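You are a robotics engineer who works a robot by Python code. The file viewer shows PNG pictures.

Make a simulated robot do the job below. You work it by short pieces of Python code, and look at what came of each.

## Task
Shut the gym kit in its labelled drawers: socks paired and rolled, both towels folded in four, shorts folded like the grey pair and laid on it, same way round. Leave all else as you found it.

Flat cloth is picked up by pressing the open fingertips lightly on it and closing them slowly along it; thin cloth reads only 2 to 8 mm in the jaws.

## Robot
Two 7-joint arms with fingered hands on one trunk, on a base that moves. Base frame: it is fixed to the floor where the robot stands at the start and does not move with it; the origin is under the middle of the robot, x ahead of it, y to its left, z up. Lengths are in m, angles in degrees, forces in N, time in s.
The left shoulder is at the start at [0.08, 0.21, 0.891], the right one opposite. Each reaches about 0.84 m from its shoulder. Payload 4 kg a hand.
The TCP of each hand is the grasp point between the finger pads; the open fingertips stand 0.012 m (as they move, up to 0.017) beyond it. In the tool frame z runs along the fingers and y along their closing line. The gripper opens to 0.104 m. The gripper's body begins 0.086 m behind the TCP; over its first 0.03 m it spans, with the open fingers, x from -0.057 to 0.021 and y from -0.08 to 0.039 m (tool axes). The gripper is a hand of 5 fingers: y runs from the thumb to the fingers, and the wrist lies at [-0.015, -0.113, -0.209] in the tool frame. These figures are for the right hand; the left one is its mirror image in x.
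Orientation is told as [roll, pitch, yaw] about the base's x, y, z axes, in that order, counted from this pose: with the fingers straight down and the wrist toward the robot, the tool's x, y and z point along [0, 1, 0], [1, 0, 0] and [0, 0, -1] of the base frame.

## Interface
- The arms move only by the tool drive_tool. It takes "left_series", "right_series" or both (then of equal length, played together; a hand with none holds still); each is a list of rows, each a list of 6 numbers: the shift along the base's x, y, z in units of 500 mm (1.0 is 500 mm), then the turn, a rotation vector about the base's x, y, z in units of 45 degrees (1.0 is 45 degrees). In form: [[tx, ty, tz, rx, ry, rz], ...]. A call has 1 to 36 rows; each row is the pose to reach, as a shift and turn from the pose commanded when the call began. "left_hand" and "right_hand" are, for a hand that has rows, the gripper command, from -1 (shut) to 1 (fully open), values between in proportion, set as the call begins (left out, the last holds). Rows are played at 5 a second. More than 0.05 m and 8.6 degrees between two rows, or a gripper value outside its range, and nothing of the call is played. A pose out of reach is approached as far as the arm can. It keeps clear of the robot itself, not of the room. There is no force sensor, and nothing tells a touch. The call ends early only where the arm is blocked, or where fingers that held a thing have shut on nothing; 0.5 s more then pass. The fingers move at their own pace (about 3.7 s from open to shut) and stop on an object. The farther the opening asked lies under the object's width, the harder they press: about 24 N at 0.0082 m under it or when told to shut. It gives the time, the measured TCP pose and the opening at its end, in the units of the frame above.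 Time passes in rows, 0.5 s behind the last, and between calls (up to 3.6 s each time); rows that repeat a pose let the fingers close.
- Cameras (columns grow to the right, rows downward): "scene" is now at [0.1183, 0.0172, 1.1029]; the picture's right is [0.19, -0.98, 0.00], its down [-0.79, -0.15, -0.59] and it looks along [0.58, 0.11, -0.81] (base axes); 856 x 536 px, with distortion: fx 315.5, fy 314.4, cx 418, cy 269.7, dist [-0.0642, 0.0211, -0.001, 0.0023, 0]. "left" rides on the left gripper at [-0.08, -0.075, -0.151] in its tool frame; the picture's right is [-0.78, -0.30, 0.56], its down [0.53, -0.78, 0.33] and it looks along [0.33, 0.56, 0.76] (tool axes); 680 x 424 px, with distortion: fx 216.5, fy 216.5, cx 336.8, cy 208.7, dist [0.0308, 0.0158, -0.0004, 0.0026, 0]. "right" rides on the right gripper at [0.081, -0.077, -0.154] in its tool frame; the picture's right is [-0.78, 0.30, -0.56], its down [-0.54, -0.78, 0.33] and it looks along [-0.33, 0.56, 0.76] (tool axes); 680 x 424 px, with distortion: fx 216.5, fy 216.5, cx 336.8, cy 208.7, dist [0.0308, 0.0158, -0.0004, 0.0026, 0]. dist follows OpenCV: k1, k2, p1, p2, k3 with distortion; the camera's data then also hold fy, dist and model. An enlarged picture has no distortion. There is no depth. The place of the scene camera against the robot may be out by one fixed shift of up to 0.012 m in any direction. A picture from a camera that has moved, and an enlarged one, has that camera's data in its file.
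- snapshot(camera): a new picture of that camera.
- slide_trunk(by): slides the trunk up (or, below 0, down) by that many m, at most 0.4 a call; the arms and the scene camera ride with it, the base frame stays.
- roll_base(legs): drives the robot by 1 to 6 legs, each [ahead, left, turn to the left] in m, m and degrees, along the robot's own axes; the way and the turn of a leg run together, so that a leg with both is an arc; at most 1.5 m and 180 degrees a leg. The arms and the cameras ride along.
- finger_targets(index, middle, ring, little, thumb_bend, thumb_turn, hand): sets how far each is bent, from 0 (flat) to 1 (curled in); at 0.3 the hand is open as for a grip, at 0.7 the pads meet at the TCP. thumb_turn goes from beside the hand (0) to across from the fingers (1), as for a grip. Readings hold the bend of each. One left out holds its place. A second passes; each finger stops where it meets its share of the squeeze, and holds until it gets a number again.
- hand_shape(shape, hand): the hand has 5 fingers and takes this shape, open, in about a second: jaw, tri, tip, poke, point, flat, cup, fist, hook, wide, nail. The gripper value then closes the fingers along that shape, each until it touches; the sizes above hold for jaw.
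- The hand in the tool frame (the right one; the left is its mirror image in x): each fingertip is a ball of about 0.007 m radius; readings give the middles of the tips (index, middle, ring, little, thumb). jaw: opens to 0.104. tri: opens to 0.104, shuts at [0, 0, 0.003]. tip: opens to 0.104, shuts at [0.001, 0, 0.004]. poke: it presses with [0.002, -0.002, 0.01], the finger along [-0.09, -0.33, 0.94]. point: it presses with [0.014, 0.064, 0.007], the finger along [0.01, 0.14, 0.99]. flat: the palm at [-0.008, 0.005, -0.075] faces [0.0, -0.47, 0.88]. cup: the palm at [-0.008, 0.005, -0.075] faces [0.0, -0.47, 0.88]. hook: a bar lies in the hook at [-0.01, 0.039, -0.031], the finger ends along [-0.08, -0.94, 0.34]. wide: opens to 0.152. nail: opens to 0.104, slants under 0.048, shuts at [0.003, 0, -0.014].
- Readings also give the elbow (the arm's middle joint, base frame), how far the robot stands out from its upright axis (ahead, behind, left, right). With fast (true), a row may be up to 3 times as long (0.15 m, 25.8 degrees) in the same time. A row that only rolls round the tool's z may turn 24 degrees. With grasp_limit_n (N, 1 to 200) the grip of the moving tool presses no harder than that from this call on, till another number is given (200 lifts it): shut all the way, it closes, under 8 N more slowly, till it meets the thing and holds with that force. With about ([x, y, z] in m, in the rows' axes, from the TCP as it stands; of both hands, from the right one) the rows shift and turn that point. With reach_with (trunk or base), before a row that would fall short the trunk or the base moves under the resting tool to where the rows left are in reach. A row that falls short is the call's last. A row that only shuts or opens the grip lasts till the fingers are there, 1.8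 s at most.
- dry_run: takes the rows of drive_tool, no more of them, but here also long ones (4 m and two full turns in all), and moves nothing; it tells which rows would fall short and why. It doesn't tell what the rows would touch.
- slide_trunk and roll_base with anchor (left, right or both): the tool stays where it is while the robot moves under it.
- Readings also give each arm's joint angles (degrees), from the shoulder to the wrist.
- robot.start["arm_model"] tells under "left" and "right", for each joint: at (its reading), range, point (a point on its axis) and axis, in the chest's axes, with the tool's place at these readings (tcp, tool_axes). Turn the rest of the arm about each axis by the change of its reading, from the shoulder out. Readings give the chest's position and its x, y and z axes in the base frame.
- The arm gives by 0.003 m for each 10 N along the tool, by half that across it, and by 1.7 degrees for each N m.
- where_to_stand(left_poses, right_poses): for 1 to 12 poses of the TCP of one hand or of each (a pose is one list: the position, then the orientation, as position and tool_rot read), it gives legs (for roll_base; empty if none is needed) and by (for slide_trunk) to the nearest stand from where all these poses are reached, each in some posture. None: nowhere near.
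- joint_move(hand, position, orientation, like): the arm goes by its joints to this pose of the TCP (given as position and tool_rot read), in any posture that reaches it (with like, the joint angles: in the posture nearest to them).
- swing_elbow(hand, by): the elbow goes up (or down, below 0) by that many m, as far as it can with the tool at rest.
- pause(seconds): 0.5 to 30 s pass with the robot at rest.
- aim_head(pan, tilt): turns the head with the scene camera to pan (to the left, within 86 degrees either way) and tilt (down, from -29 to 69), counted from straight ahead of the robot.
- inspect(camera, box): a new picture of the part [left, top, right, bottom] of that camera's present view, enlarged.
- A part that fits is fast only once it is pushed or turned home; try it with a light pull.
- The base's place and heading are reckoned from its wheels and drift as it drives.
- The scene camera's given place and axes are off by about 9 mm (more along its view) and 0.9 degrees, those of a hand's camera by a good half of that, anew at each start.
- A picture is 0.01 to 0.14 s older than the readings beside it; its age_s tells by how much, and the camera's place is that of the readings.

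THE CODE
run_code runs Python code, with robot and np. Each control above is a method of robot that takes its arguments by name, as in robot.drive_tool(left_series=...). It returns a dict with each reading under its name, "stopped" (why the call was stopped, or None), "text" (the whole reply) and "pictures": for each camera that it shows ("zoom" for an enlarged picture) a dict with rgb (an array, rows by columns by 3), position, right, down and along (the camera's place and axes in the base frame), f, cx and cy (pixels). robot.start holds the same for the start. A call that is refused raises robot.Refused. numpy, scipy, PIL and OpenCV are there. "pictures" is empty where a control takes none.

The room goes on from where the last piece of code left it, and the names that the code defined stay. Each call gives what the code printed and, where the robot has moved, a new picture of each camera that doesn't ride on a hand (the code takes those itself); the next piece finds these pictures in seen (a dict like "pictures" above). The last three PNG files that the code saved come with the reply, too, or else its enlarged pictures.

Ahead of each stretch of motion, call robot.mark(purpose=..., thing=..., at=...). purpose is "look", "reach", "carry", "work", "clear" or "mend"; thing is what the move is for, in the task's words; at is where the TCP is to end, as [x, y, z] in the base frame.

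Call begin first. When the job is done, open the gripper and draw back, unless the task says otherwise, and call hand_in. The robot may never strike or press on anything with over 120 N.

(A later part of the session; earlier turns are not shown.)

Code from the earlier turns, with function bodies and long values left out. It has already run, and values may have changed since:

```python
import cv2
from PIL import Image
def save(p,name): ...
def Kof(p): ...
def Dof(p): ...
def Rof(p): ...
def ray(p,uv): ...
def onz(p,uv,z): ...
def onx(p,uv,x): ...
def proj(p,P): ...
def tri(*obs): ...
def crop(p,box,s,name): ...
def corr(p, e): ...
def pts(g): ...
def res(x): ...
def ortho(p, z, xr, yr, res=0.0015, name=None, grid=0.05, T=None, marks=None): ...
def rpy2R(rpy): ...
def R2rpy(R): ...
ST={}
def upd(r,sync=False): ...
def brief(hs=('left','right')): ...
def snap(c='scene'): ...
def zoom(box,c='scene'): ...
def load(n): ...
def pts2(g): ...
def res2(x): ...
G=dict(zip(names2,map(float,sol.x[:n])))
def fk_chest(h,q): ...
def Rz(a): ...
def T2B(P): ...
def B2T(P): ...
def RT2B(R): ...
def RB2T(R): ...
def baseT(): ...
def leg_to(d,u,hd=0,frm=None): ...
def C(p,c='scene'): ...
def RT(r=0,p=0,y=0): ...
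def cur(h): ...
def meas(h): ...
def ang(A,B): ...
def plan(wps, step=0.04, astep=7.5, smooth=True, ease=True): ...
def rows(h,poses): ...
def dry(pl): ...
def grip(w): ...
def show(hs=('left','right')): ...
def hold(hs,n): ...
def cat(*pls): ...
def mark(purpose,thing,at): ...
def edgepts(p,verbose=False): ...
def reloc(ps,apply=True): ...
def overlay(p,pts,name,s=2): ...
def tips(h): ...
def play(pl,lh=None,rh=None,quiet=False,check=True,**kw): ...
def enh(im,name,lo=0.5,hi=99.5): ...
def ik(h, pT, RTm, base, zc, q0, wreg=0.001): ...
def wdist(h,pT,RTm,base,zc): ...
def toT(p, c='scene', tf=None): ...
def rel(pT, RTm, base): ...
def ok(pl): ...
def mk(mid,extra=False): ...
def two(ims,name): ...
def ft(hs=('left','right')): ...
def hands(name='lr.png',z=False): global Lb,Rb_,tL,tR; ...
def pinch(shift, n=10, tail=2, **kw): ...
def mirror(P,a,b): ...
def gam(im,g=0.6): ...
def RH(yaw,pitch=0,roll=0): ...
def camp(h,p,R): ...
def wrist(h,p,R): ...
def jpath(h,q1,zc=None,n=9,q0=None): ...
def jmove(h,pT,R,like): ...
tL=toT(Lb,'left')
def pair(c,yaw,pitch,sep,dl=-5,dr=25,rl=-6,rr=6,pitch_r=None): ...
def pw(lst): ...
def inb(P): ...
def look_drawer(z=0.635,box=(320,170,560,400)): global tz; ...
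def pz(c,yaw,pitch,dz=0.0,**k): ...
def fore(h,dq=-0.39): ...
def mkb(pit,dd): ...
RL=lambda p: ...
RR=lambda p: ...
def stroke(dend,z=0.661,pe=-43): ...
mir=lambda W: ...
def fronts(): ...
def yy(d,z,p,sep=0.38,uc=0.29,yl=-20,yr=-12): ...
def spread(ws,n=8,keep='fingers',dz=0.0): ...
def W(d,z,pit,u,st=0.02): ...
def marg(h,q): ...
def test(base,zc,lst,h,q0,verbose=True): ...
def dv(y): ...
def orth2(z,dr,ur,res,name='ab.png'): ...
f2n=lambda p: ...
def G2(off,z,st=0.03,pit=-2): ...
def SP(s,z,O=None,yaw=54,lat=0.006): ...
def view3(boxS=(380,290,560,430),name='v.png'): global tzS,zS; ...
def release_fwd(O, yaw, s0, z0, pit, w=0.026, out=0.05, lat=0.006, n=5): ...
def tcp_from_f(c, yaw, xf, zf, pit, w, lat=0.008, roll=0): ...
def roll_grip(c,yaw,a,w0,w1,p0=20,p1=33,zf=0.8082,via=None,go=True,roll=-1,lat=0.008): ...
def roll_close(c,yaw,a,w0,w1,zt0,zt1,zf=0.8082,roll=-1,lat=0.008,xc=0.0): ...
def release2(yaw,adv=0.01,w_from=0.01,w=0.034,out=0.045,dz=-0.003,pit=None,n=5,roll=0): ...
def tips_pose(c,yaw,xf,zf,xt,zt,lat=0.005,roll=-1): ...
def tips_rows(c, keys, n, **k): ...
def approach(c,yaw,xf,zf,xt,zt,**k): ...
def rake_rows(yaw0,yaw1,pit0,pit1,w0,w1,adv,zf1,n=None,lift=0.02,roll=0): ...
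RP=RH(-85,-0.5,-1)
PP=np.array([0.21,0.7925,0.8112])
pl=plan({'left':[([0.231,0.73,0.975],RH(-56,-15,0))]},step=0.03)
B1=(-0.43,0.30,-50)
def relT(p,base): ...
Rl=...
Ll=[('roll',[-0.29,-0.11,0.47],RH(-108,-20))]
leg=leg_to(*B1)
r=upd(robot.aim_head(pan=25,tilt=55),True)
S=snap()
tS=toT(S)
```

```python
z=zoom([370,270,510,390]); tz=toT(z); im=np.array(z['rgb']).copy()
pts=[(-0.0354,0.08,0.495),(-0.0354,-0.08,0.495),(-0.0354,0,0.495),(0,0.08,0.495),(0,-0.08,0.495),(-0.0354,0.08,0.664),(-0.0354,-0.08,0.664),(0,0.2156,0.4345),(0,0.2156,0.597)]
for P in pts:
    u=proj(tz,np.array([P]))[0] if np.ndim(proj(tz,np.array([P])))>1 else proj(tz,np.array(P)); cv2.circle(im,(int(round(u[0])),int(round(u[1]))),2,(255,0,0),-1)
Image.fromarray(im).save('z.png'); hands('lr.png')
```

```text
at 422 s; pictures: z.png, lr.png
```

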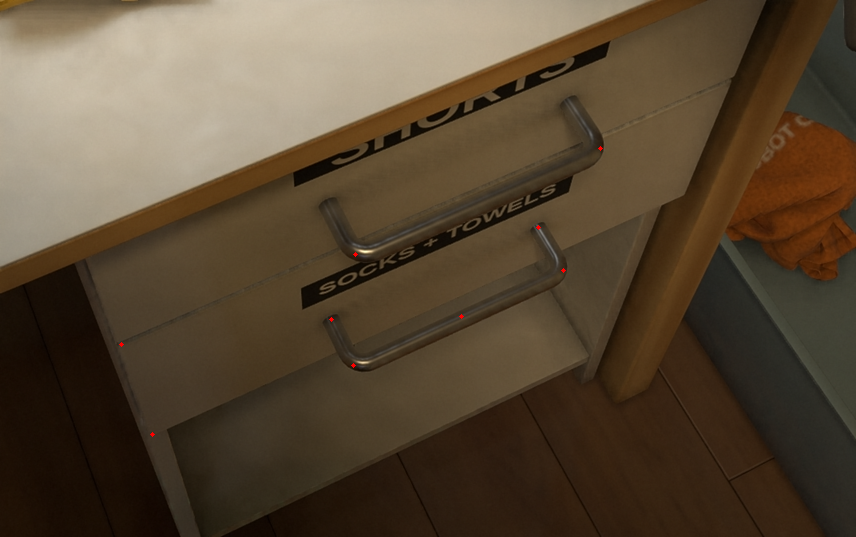

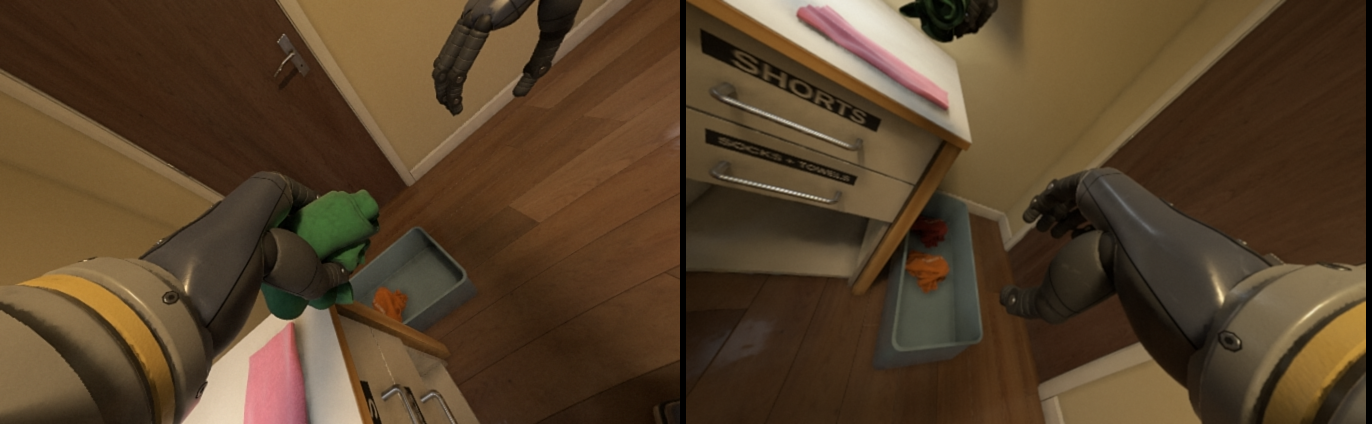

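```python
mark('reach','lower drawer (socks + towels)',[-0.031,0.012,0.488])
r=upd(robot.slide_trunk(by=-0.12),True); print(r['stopped']); show()
RHd=RH(0,-40); HP=np.array([-0.0354+0.003,0.012,0.493-0.005])
zt=RHd[:,2]
app=[([-0.25,-0.08,0.63],RH(-6,-36)),(HP-0.075*zt,RHd),(HP-0.045*zt,RHd,0.02)]
print(ok(plan({'right':app+[(HP,RHd),(HP+[-0.39,0,0],RHd),(HP+[-0.39,0,0]-0.07*zt,RHd)]},step=0.045)))
```

```text
None
left t 423.6 T [-0.1623 -0.1094  0.8556] [   0.3  -15.1 -102.4] err mm [0. 0. 0.] w 0.0208 q [30.0, 79.7, -86.5, 103.8, 58.1, -47.9, 28.6] elbowT [0.066 0.288 0.996] chest z 1.0504
right t 423.6 T [-0.4052 -0.2158  0.7806] [  0.1 -25.2 -21.6] err mm [0. 0. 0.] w 0.0569 q [0.1, 12.3, 55.9, 113.7, 53.8, -103.5, -62.8] elbowT [-0.495  0.073  0.755] chest z 1.0504
30 rows: every row is in reach
at 424 s; pictures: scene
```

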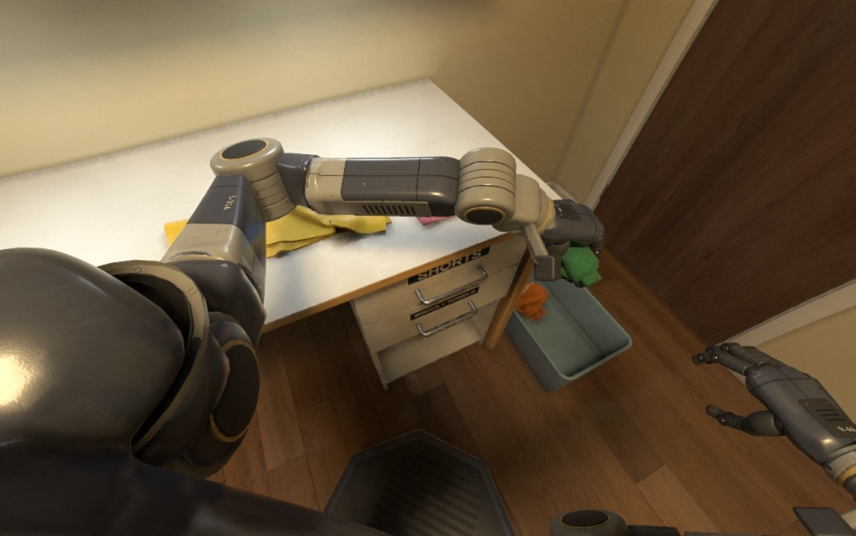

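```python
play(plan({'right':app},step=0.045),rh=0.036); ft(['right'])
hands('lr.png'); zr=zoom([160,90,480,330],'right'); tzr=toT(zr,'right'); im=np.array(zr['rgb']).copy()
for P in [(-0.0354,u,0.493) for u in (-0.06,-0.03,0,0.03,0.06)]+[(0,0.08,0.493),(0,-0.08,0.493)]:
    u=proj(tzr,P)[0]; cv2.circle(im,(int(round(u[0])),int(round(u[1]))),2,(255,0,0),-1)
Image.fromarray(im).save('z.png')
```

```text
MSG ["right joints allow a turn about the tool's z of: [10.0, -300.0]"]
right t 428.1 T [-0.0623  0.0119  0.5213] [ -0.  -40.   -0.1] err mm [-1.  -0.1 -1.2] w 0.0356 q [-22.2, 6.0, -7.0, 52.4, 129.5, -27.2, -137.1] elbowT [-0.532  0.095  0.75 ] chest z 1.0504
right tips [[-0.0413, 0.0181, 0.5348], [-0.0406, 0.0003, 0.5335], [-0.0422, -0.0147, 0.538], [-0.0493, -0.0312, 0.5481], [-0.0799, 0.0118, 0.5024]] bend [0.56, 0.57, 0.56, 0.56, 0.56, 1.0]
at 428 s; pictures: scene, lr.png, z.png
```

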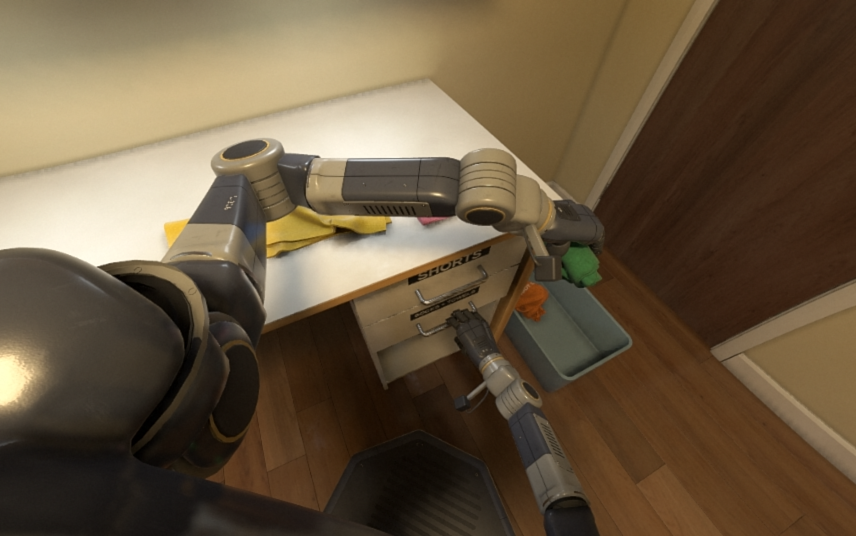

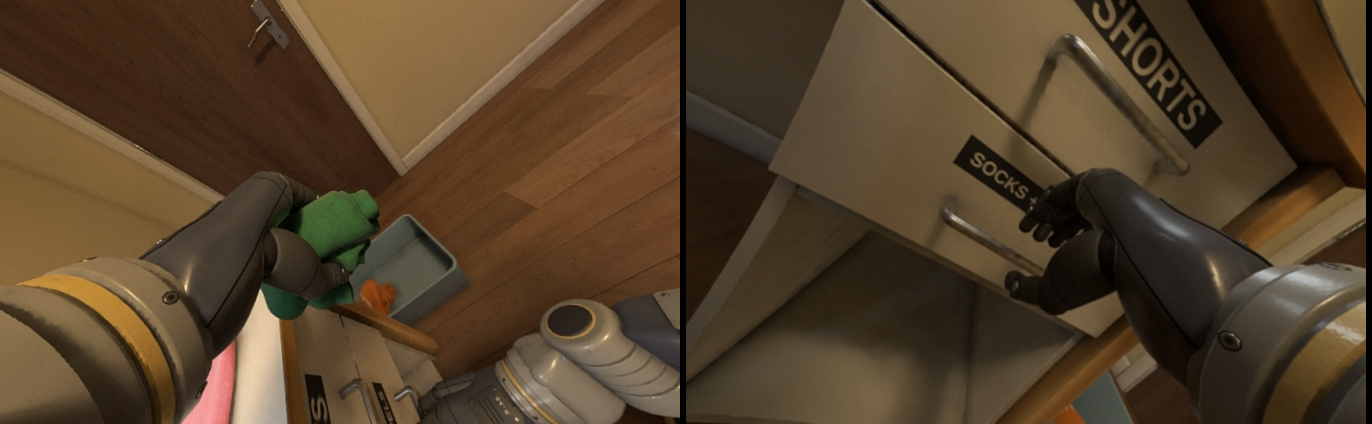

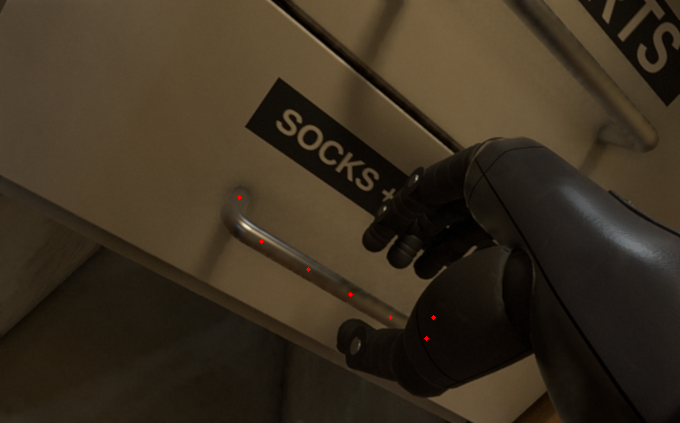

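```python
play(plan({'right':[(HP,RHd,0.012)]})); ft(['right'])
play(hold(['right'],7),rh=0.0,quiet=True); ft(['right']); print(ST['right_gripper_width'])
mark('work','lower drawer (socks + towels)',HP+[-0.385,0,0])
play(plan({'right':[(HP+[-0.10,0,0],RHd,0.02)]}))
hands('lr.png')
```

```text
MSG ["right joints allow a turn about the tool's z of: [20.0, -300.0]"]
right t 429.6 T [-0.0333  0.0118  0.4872] [ -0.  -40.   -0.1] err mm [-0.9 -0.2 -0.8] w 0.0356 q [-29.0, 16.1, -2.1, 33.0, 143.6, -32.8, -152.1] elbowT [-0.481  0.079  0.757] chest z 1.0504
right tips [[-0.0122, 0.018, 0.5007], [-0.0116, 0.0002, 0.4994], [-0.0131, -0.0148, 0.5039], [-0.0202, -0.0313, 0.514], [-0.0508, 0.0117, 0.4683]] bend [0.56, 0.57, 0.56, 0.56, 0.56, 1.0]
MSG ["right joints allow a turn about the tool's z of: [20.0, -300.0]"]
right tips [[-0.0247, 0.0178, 0.4873], [-0.0264, 0.0013, 0.487], [-0.0244, -0.0161, 0.4916], [-0.0282, -0.0305, 0.5037], [-0.0341, 0.0122, 0.4848]] bend [0.7, 0.71, 0.67, 0.64, 0.74, 1.0]
0.0049
MSG ["right joints allow a turn about the tool's z of: [20.0, -300.0]"]
right t 434.7 T [-0.1329  0.0116  0.4846] [ -0.2 -39.8   0.3] err mm [-0.5 -0.4 -3.4] w 0.0044 q [-19.4, -1.7, -1.1, 51.7, 127.5, -37.5, -141.7] elbowT [-0.566  0.117  0.751] chest z 1.0503
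at 435 s; pictures: scene, lr.png
```

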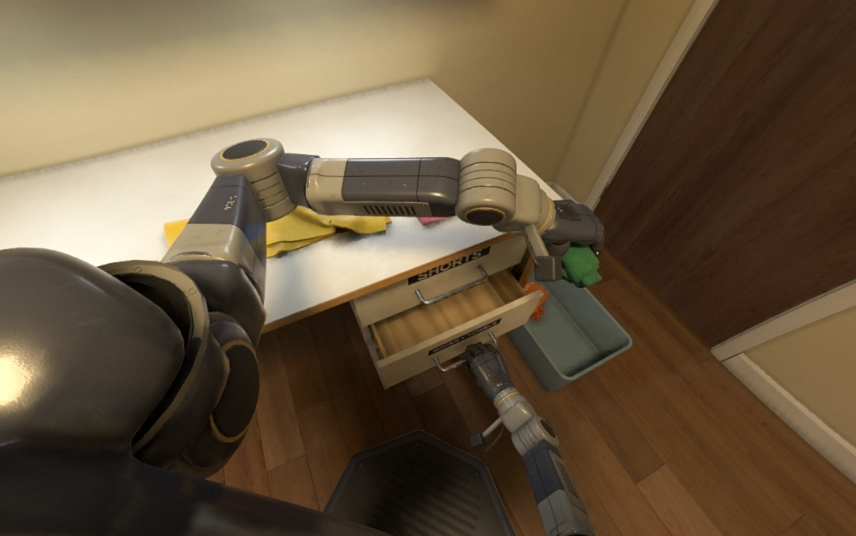

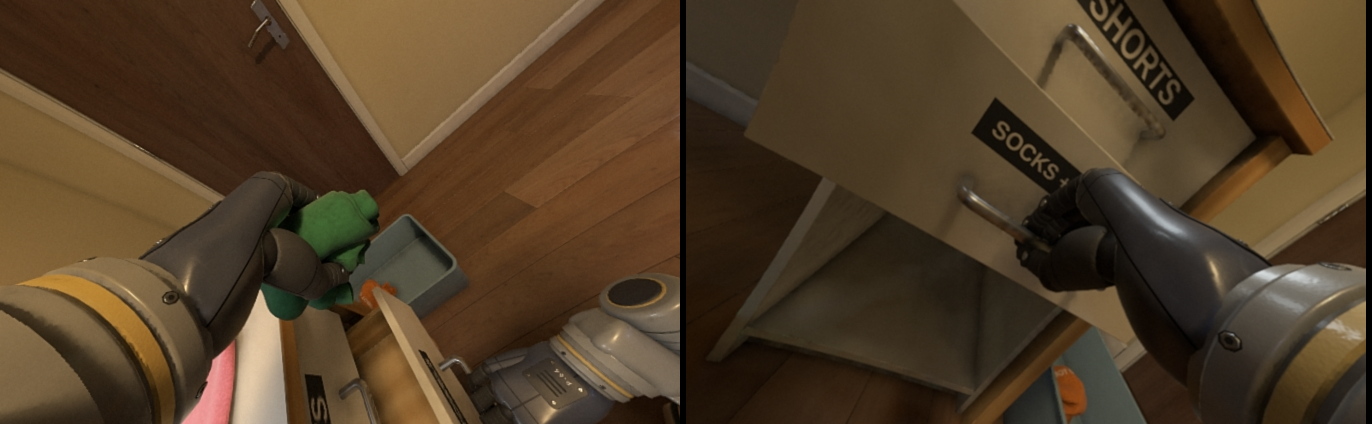

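```python
H2=HP+[0,0,-0.003]
play(plan({'right':[(H2+[-0.34,0,0],RHd,0.028),(H2+[-0.383,0,0],RHd,0.012)]}))
S=snap(); tS=toT(S); ortho(tS,0.448,(-0.45,0.1),(-0.3,0.3),0.0008,'o.png'); hands('lr.png')
```

```text
MSG ["right joints allow a turn about the tool's z of: [150.0, -70.0]"]
right t 438.0 T [-0.4161  0.0113  0.4839] [ -0.4 -39.9   0.4] err mm [-0.7 -0.7 -1.1] w 0.0026 q [-21.3, -29.5, 34.1, 59.8, 115.5, -74.4, -141.4] elbowT [-0.677  0.191  0.798] chest z 1.051
at 438 s; pictures: scene, o.png, lr.png
```

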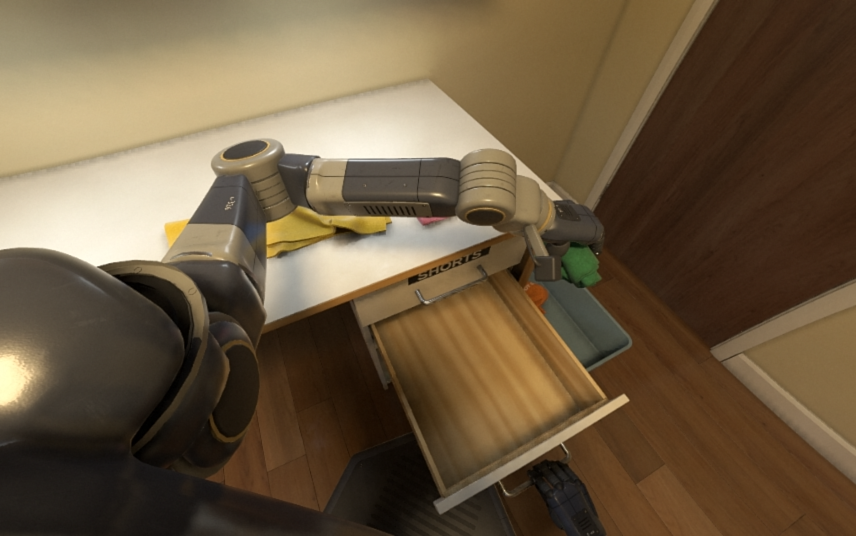

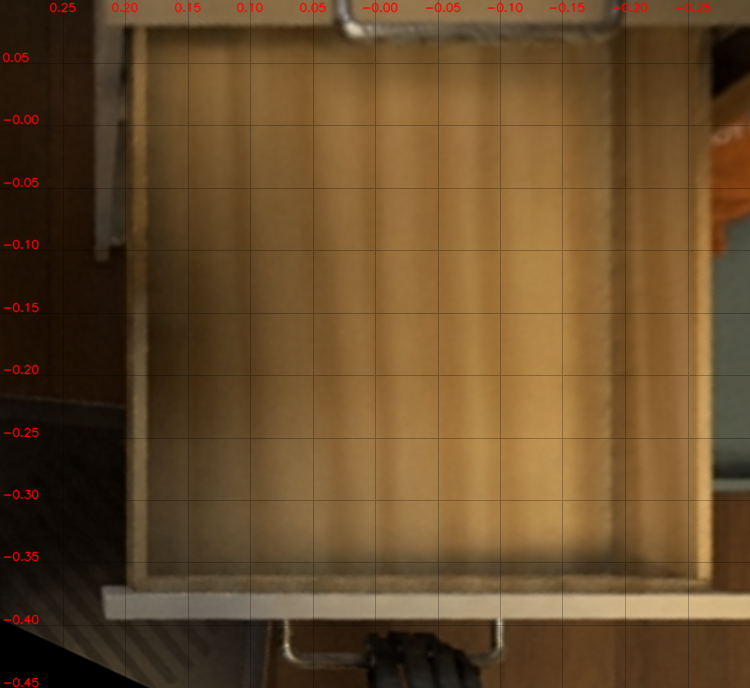

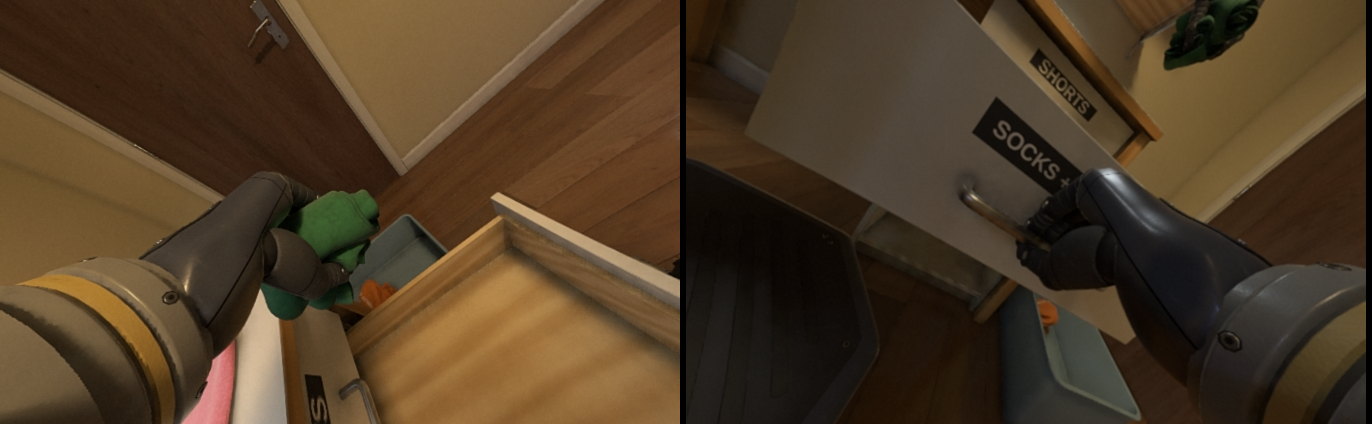

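```python
mark('carry','socks',[-0.125,-0.11,0.468])
r=upd(robot.slide_trunk(by=0.05,anchor='right'),True); print(r['stopped']); show(); print(ST['right_gripper_width'])
wp=[([-0.19,-0.11,0.75],RH(-90,-15,0)),([-0.175,-0.105,0.58],RH(-80,-17,0)),([-0.135,-0.105,0.50],RH(-77,-20,0),0.025),([-0.128,-0.105,0.470],RH(-77,-22,0),0.012)]
print(ok(plan({'left':wp}))); print(wdist('left',wp[-1][0],wp[-1][1],baseT(),1.10))
```

```text
None
left t 439.4 T [-0.163  -0.1098  0.9039] [   0.2  -15.  -102.3] err mm [0. 0. 0.] w 0.0208 q [29.8, 79.5, -86.7, 103.6, 57.9, -47.8, 28.7] elbowT [0.065 0.287 1.045] chest z 1.1001
right t 439.4 T [-0.4163  0.0115  0.4837] [ -0.4 -40.    0.4] err mm [0. 0. 0.] w 0.0026 q [-30.1, -21.0, 43.7, 41.0, 114.8, -78.4, -150.6] elbowT [-0.65   0.158  0.825] chest z 1.1001
0.0026
16 rows: every row is in reach
0.567
at 439 s; pictures: scene
```

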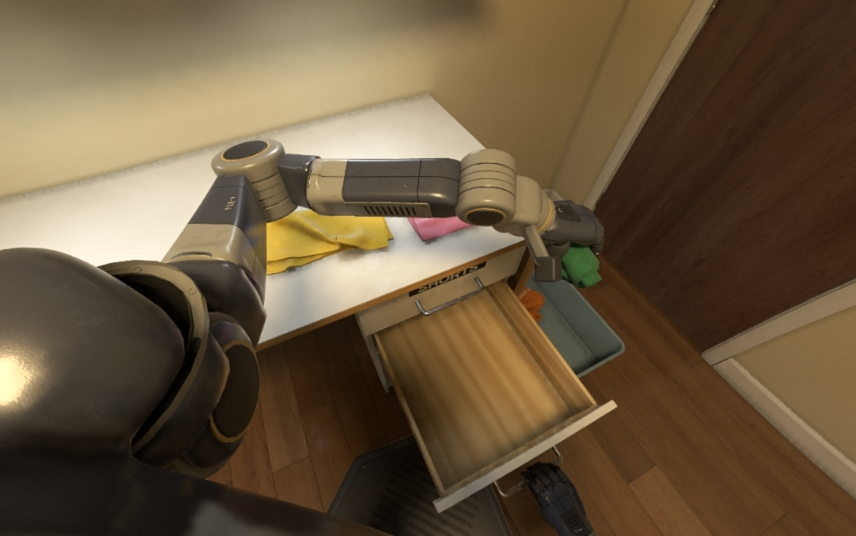

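```python
def clr(h='left'):
    # clearance of upper arm / forearm axis from the table's front edge
    b=baseT(); zc=ST['chest position'][2]; sh=Rz(np.radians(b[2]))@np.array([0.0785,0.21,0])+[b[0],b[1],zc]
    el=B2T(ST[h+'_elbow']); p,R=cur(h); w=wrist(h,p,R); out=[]
    for A,B in ((sh,el),(el,w)):
        P=A+np.linspace(0,1,30)[:,None]*(B-A); dd=np.maximum(0,-0.029-P[:,0]); dz=np.maximum(0,np.maximum(P[:,2]-0.80,0.60-P[:,2])); out.append(round(float(np.hypot(dd,dz).min()),3))
    print('elbow',el.round(3),'wrist',w.round(3),'axis-to-table',out)
play(plan({'left':[([-0.19,-0.11,0.76],RH(-90,-15,0)),([-0.19,-0.108,0.62],RH(-82,-16,0))]},step=0.04)); clr()
```

```text
MSG ["left joints allow a turn about the tool's z of: [330.0, -150.0]"]
left t 442.4 T [-0.1894 -0.1091  0.6222] [  0.3 -15.8 -82.4] err mm [ 0.6 -1.1  2.2] w 0.0208 q [24.7, 34.4, -99.9, 78.5, -12.6, -38.0, 63.6] elbowT [-0.054  0.315  0.855] chest z 1.1005
elbow [-0.054  0.315  0.855] wrist [-0.198  0.059  0.79 ] axis-to-table [0.06, 0.06]
at 442 s; pictures: scene
```

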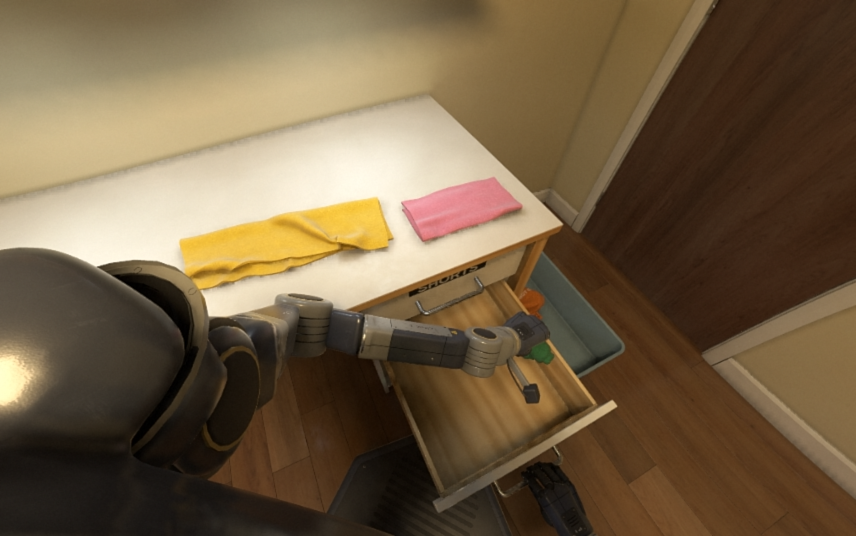

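```python
z=zoom([240,250,400,390]); Image.fromarray(z['rgb']).save('z.png'); tz=toT(z)
hands('lr.png')
el=B2T(ST['left_elbow']); print(proj(tz,el), np.linalg.norm(el-tz['position']), tz['f'])
zr=zoom([200,0,560,200],'right'); Image.fromarray(zr['rgb']).save('zr.png')
```

```text
[[349.7051 275.2088]] 0.5440778748346947 1169.4
at 442 s; pictures: z.png, lr.png, zr.png
```

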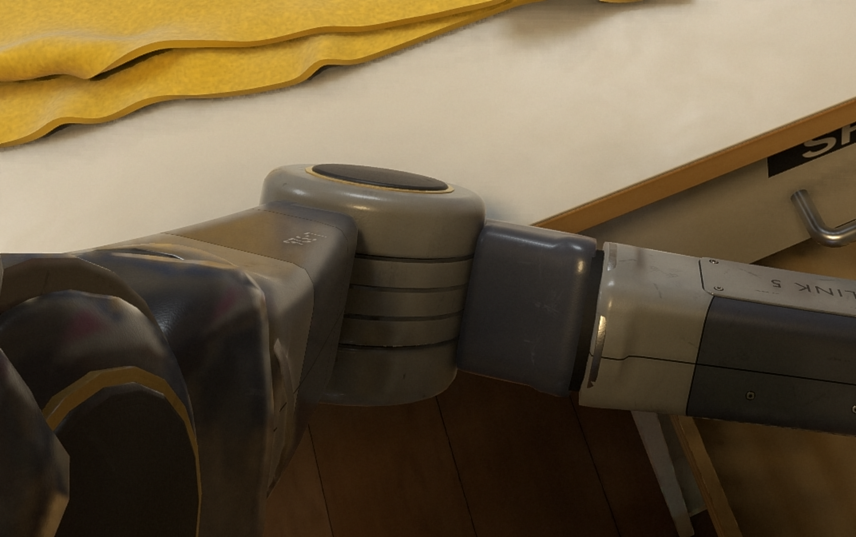

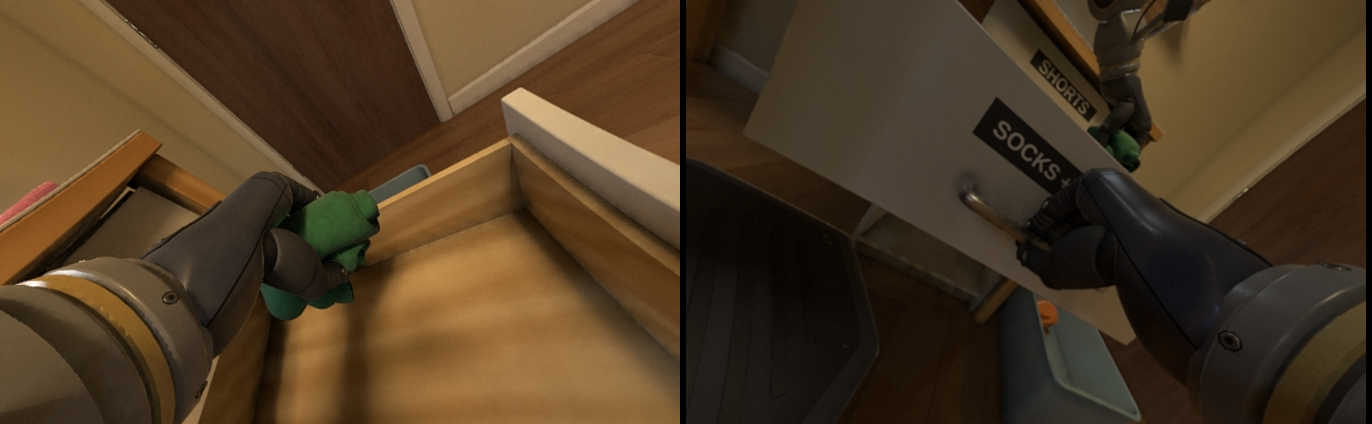

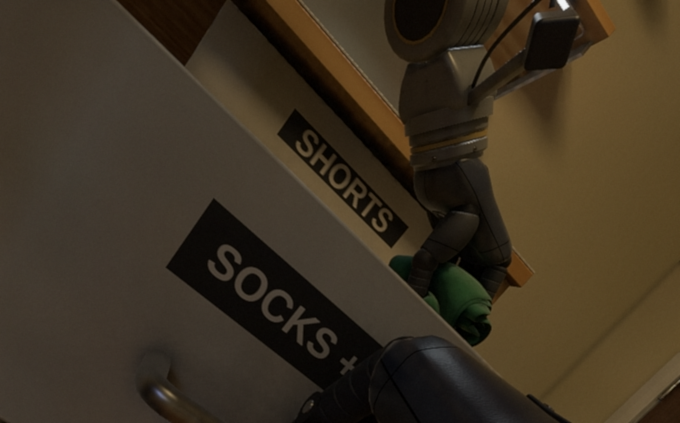

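```python
mark('mend','socks',[-0.255,-0.108,0.62])
b=baseT(); leg=leg_to(b[0]-0.065,b[1],b[2]); print(leg)
r=upd(robot.roll_base(legs=[leg],anchor='right'),True); print(r['stopped'])
S=snap(); reloc(S); print(baseT()); show(); clr(); tS=toT(S)
ortho(tS,0.597,(-0.45,0.1),(-0.3,0.3),0.0008,'o.png');
```

```text
[-0.04169015496585612, -0.04986913854201717, 0.0]
None
reloc shift mm [ 0.1 -0.4] deg 0.07 {'F': (27, 0.0), 'R': (31, -0.1), 'L': (0, 0.0)} mad 0.24
[ -0.4973   0.3019 -50.3794]
left t 445.2 T [-0.254  -0.1073  0.6221] [  0.2 -15.8 -82.4] err mm [0. 0. 0.] w 0.0208 q [24.8, 34.4, -99.9, 78.6, -12.7, -38.1, 63.6] elbowT [-0.119  0.317  0.855] chest z 1.1005
right t 445.2 T [-0.4156  0.0122  0.4842] [ -0.4 -39.9   0.4] err mm [0. 0. 0.] w 0.0003 q [-23.7, -17.0, 32.5, 44.6, 115.2, -70.1, -148.4] elbowT [-0.694  0.161  0.819] chest z 1.1005
elbow [-0.119  0.317  0.855] wrist [-0.262  0.059  0.792] axis-to-table [0.105, 0.105]
at 445 s; pictures: scene, o.png
```

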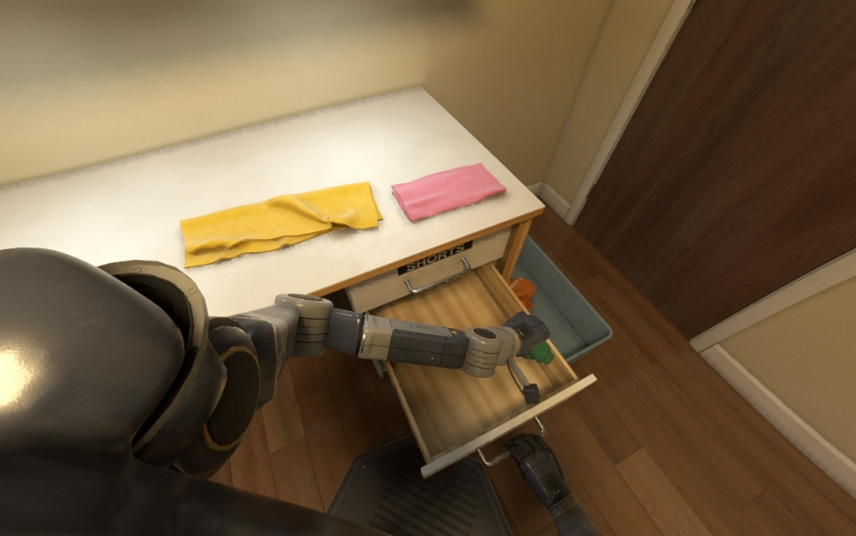

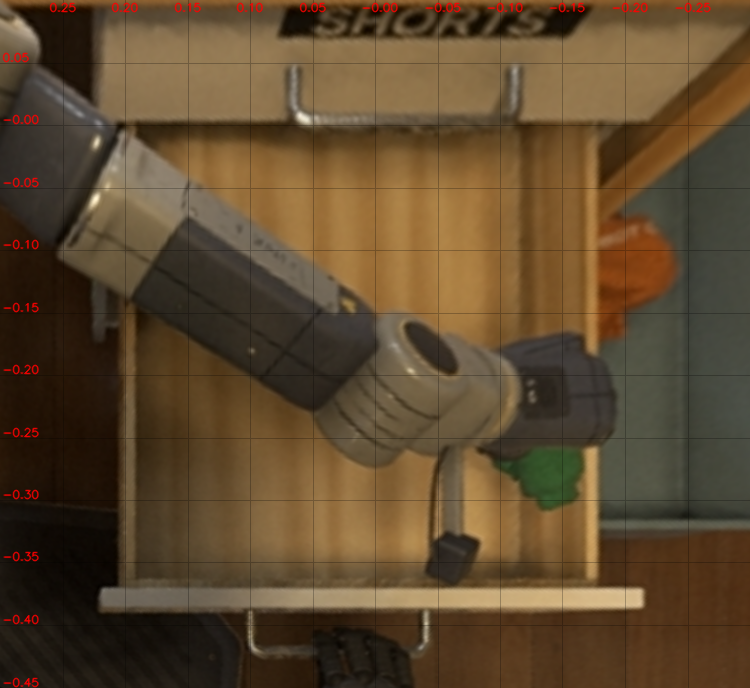

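```python
mark('carry','socks',[-0.125,0.06,0.465])
RR=RH(-66,-12,0)
wp=[([-0.17,0.02,0.575],RH(-70,-13,0)),([-0.132,0.056,0.50],RR,0.025)]
print(ok(plan({'left':wp+[([-0.125,0.06,0.464],RR)]})))
play(plan({'left':wp},step=0.035)); clr(); hands('lr.png')
z=zoom([340,260,560,440]); Image.fromarray(z['rgb']).save('z.png')
```

```text
10 rows: every row is in reach
MSG ["left joints allow a turn about the tool's z of: [310.0, -110.0]"]
left t 447.7 T [-0.1318  0.0567  0.5   ] [ -0.1 -11.9 -66.2] err mm [0.2 0.7 0. ] w 0.0208 q [77.9, 28.0, -133.5, 71.6, -43.3, -22.4, 85.8] elbowT [-0.153  0.458  0.843] chest z 1.1007
elbow [-0.153  0.458  0.843] wrist [-0.181  0.203  0.681] axis-to-table [0.131, 0.13]
at 448 s; pictures: scene, lr.png, z.png
```

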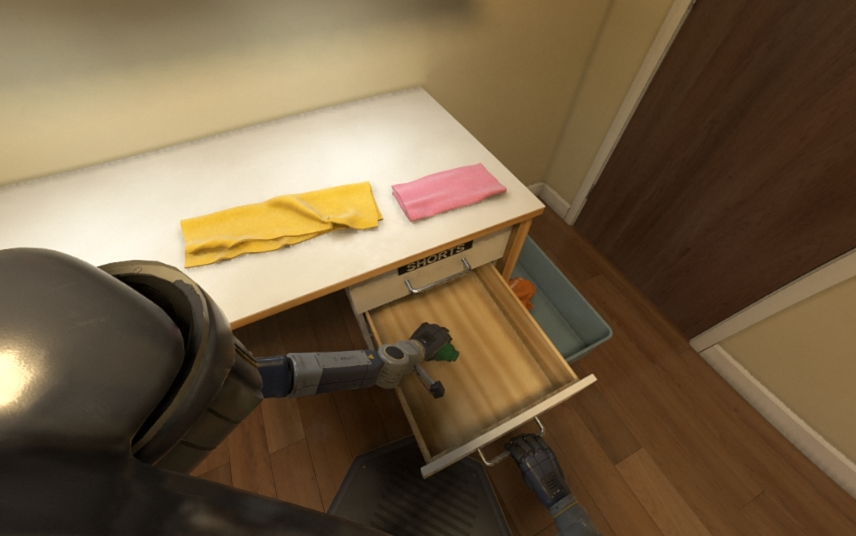

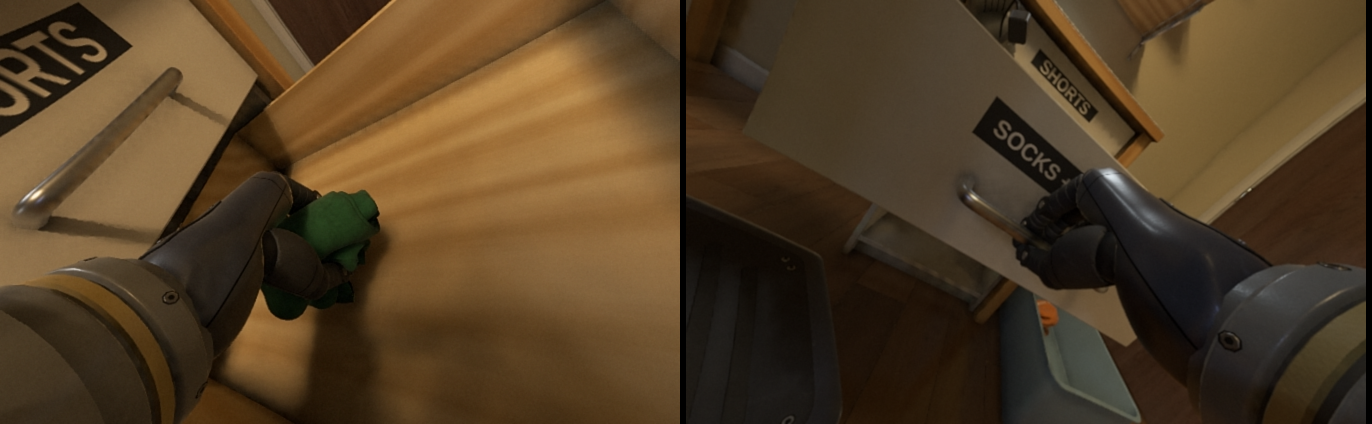

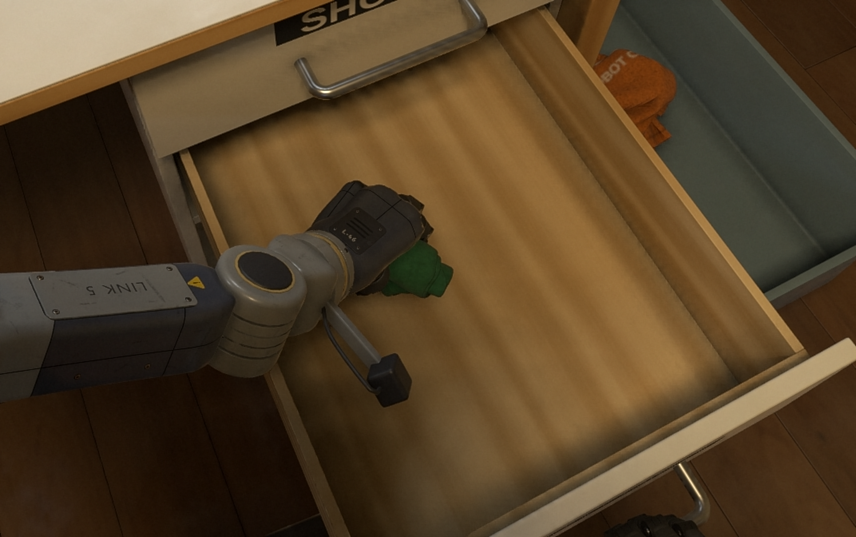

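```python
tz=toT(z)
for zz in (0.44,0.448,0.456):
    print(zz,[onz(tL,uv,zz).round(3)[:2] for uv in ((292,165),(450,85),(560,28))],[onz(tz,uv,zz).round(3)[:2] for uv in ((520,76),(640,243),(738,382))])
```

```text
0.44 [array([ 0.09 , -0.192]), array([-0.239, -0.193]), array([-0.337, -0.191])] [array([ 0.017, -0.188]), array([-0.204, -0.191]), array([-0.353, -0.192])]
0.448 [array([ 0.077, -0.179]), array([-0.239, -0.18 ]), array([-0.334, -0.178])] [array([ 0.013, -0.184]), array([-0.206, -0.187]), array([-0.353, -0.188])]
0.456 [array([ 0.063, -0.167]), array([-0.24 , -0.168]), array([-0.331, -0.166])] [array([ 0.009, -0.181]), array([-0.208, -0.184]), array([-0.354, -0.184])]
at 448 s; pictures: none, as the robot has not moved
```

```python
play(plan({'left':[([-0.125,0.06,0.461],RR,0.01)]})); ft(['left'])
two([zoom([240,170,460,340],'left')['rgb']]*1+[zoom([240,170,460,340],'left')['rgb']*0],'lrz.png')
```

```text
MSG ["left joints allow a turn about the tool's z of: [310.0, -90.0]"]
left t 449.2 T [-0.126   0.0605  0.463 ] [ -0.2 -11.9 -66.2] err mm [-1.   0.5  2. ] w 0.0212 q [82.9, 20.3, -128.3, 60.8, -59.9, -13.2, 92.4] elbowT [-0.194  0.449  0.824] chest z 1.1009
left tips [[-0.1245, 0.0411, 0.4622], [-0.1086, 0.0487, 0.4616], [-0.0957, 0.0603, 0.4651], [-0.0829, 0.0665, 0.4781], [-0.1311, 0.075, 0.4572]] bend [0.62, 0.62, 0.66, 0.66, 0.62, 1.0]
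at 449 s; pictures: scene, lrz.png
```

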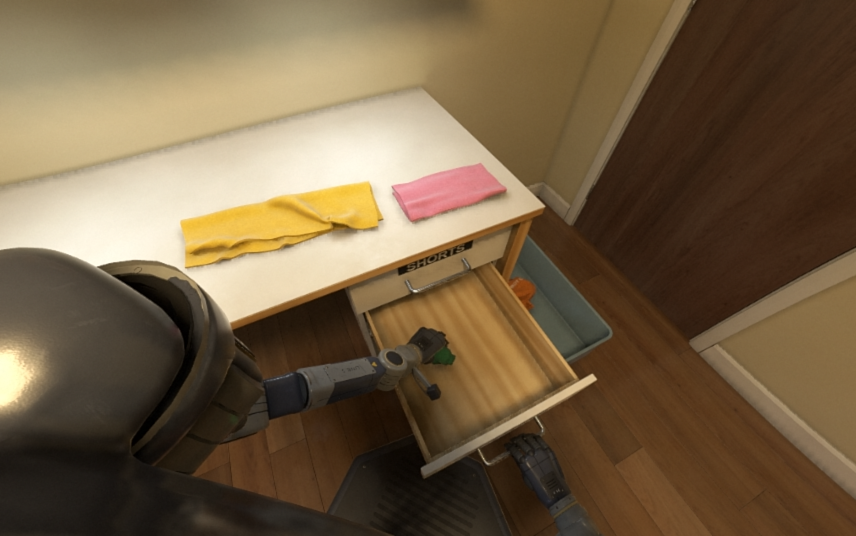

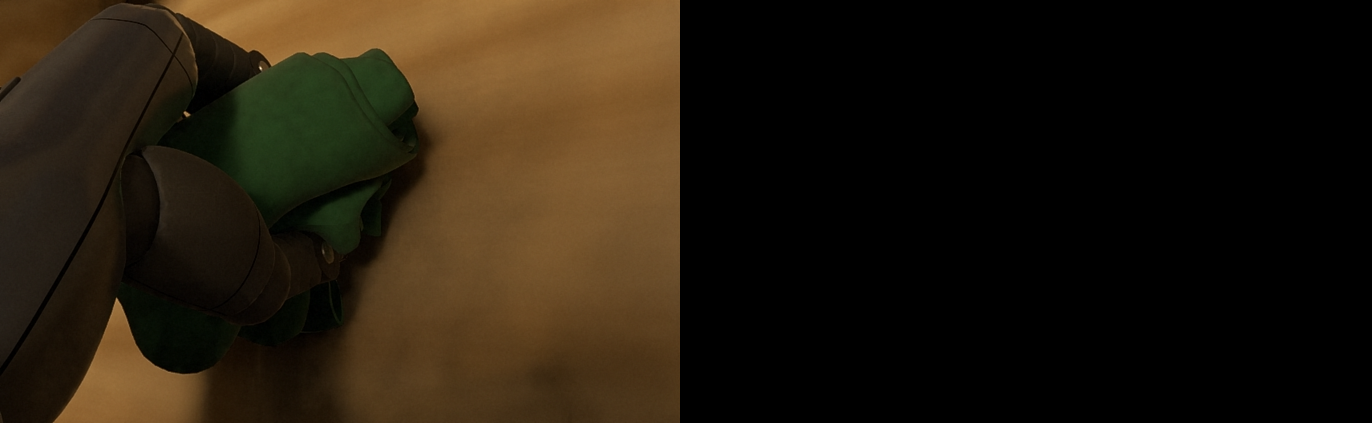

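```python
mark('clear','socks',[-0.15,0.06,0.58])
p,R=cur('left'); n=11; rows_=[]
for i in range(n):
    t=(i+1)/n; rows_.append((p+0.022*t*dv(114)+[0,0,0.007*min(1,2*t)],RH(-66,-12+9*min(1,1.5*t),0)))
play({'left':rows_},lh=0.08,quiet=True); ft(['left'])
Image.fromarray(zoom([240,150,460,360],'left')['rgb']).save('a.png')
p,R=cur('left')
play(plan({'left':[(p+[0,0,0.03],R,0.012),(p+[-0.015,-0.005,0.10],RH(-70,-5,0),0.03)]})); clr()
hands('lr.png'); z=zoom([340,260,560,440]); Image.fromarray(z['rgb']).save('z.png')
ortho(tL,0.46,(-0.25,0.0),(-0.08,0.2),0.0005,'o.png',grid=0.02); Image.open('lr.png').save('lr.png')
```

```text
MSG ["left joints allow a turn about the tool's z of: [310.0, -90.0]"]
left tips [[-0.12, 0.0353, 0.4661], [-0.105, 0.0415, 0.4668], [-0.0904, 0.0492, 0.4706], [-0.0758, 0.0548, 0.485], [-0.154, 0.1249, 0.4627]] bend [0.39, 0.39, 0.39, 0.4, 0.39, 0.98]
MSG ["left joints allow a turn about the tool's z of: [310.0, -130.0]"]
left t 453.9 T [-0.1491  0.0767  0.5673] [  0.   -5.1 -69.8] err mm [-0.1  1.6 -0.7] w 0.0815 q [67.6, 45.2, -137.1, 92.1, -14.6, -36.6, 75.2] elbowT [-0.073  0.453  0.9  ] chest z 1.1006
elbow [-0.073  0.453  0.9  ] wrist [-0.18   0.203  0.766] axis-to-table [0.109, 0.097]
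at 454 s; pictures: scene, z.png, o.png, lr.png
```

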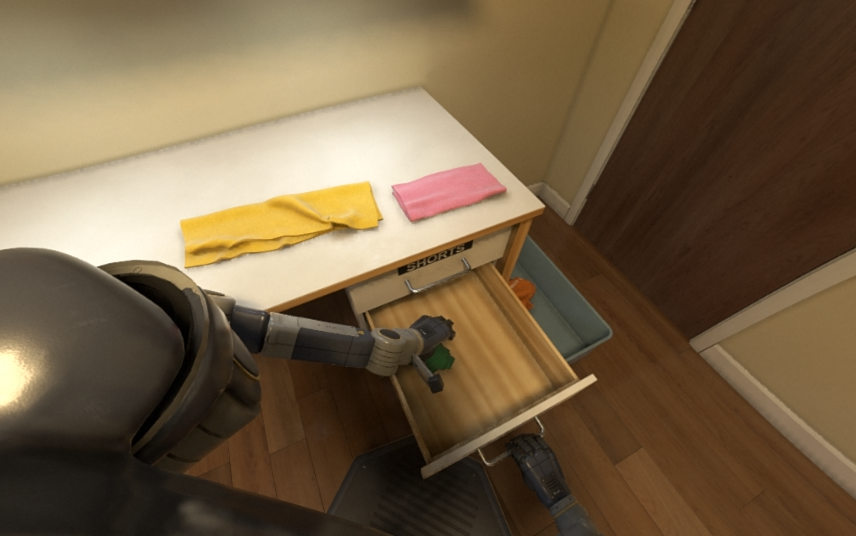

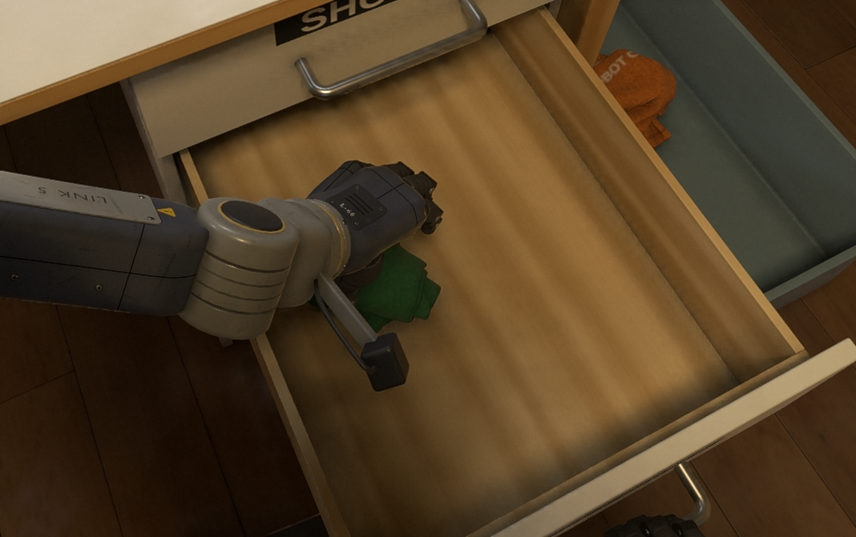

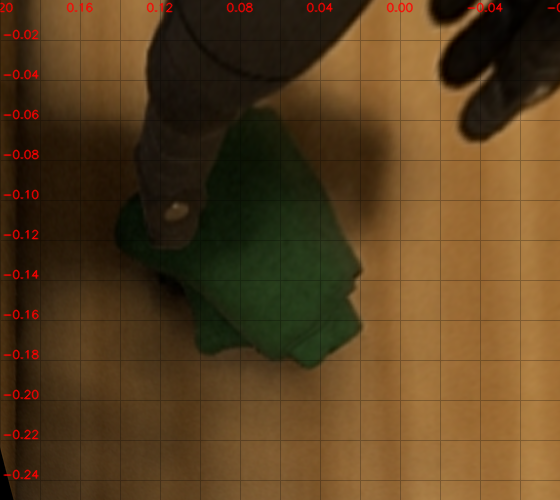

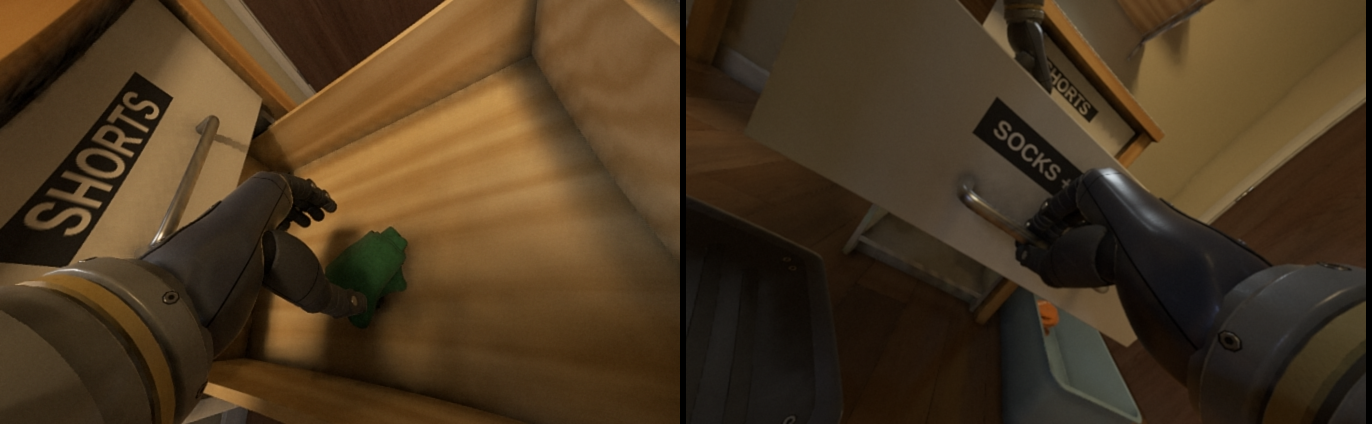

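```python
z=zoom([165,150,400,290]); tz=toT(z); Image.fromarray(z['rgb']).save('z.png')
ortho(tz,0.806,(0.04,0.33),(0.04,0.57),0.0005,'o.png',grid=0.02)
z2=zoom([375,140,525,240]); tz2=toT(z2); ortho(tz2,0.806,(0.0,0.22),(-0.25,0.08),0.0004,'o2.png',grid=0.02);
```

```text
at 454 s; pictures: z.png, o.png, o2.png
```

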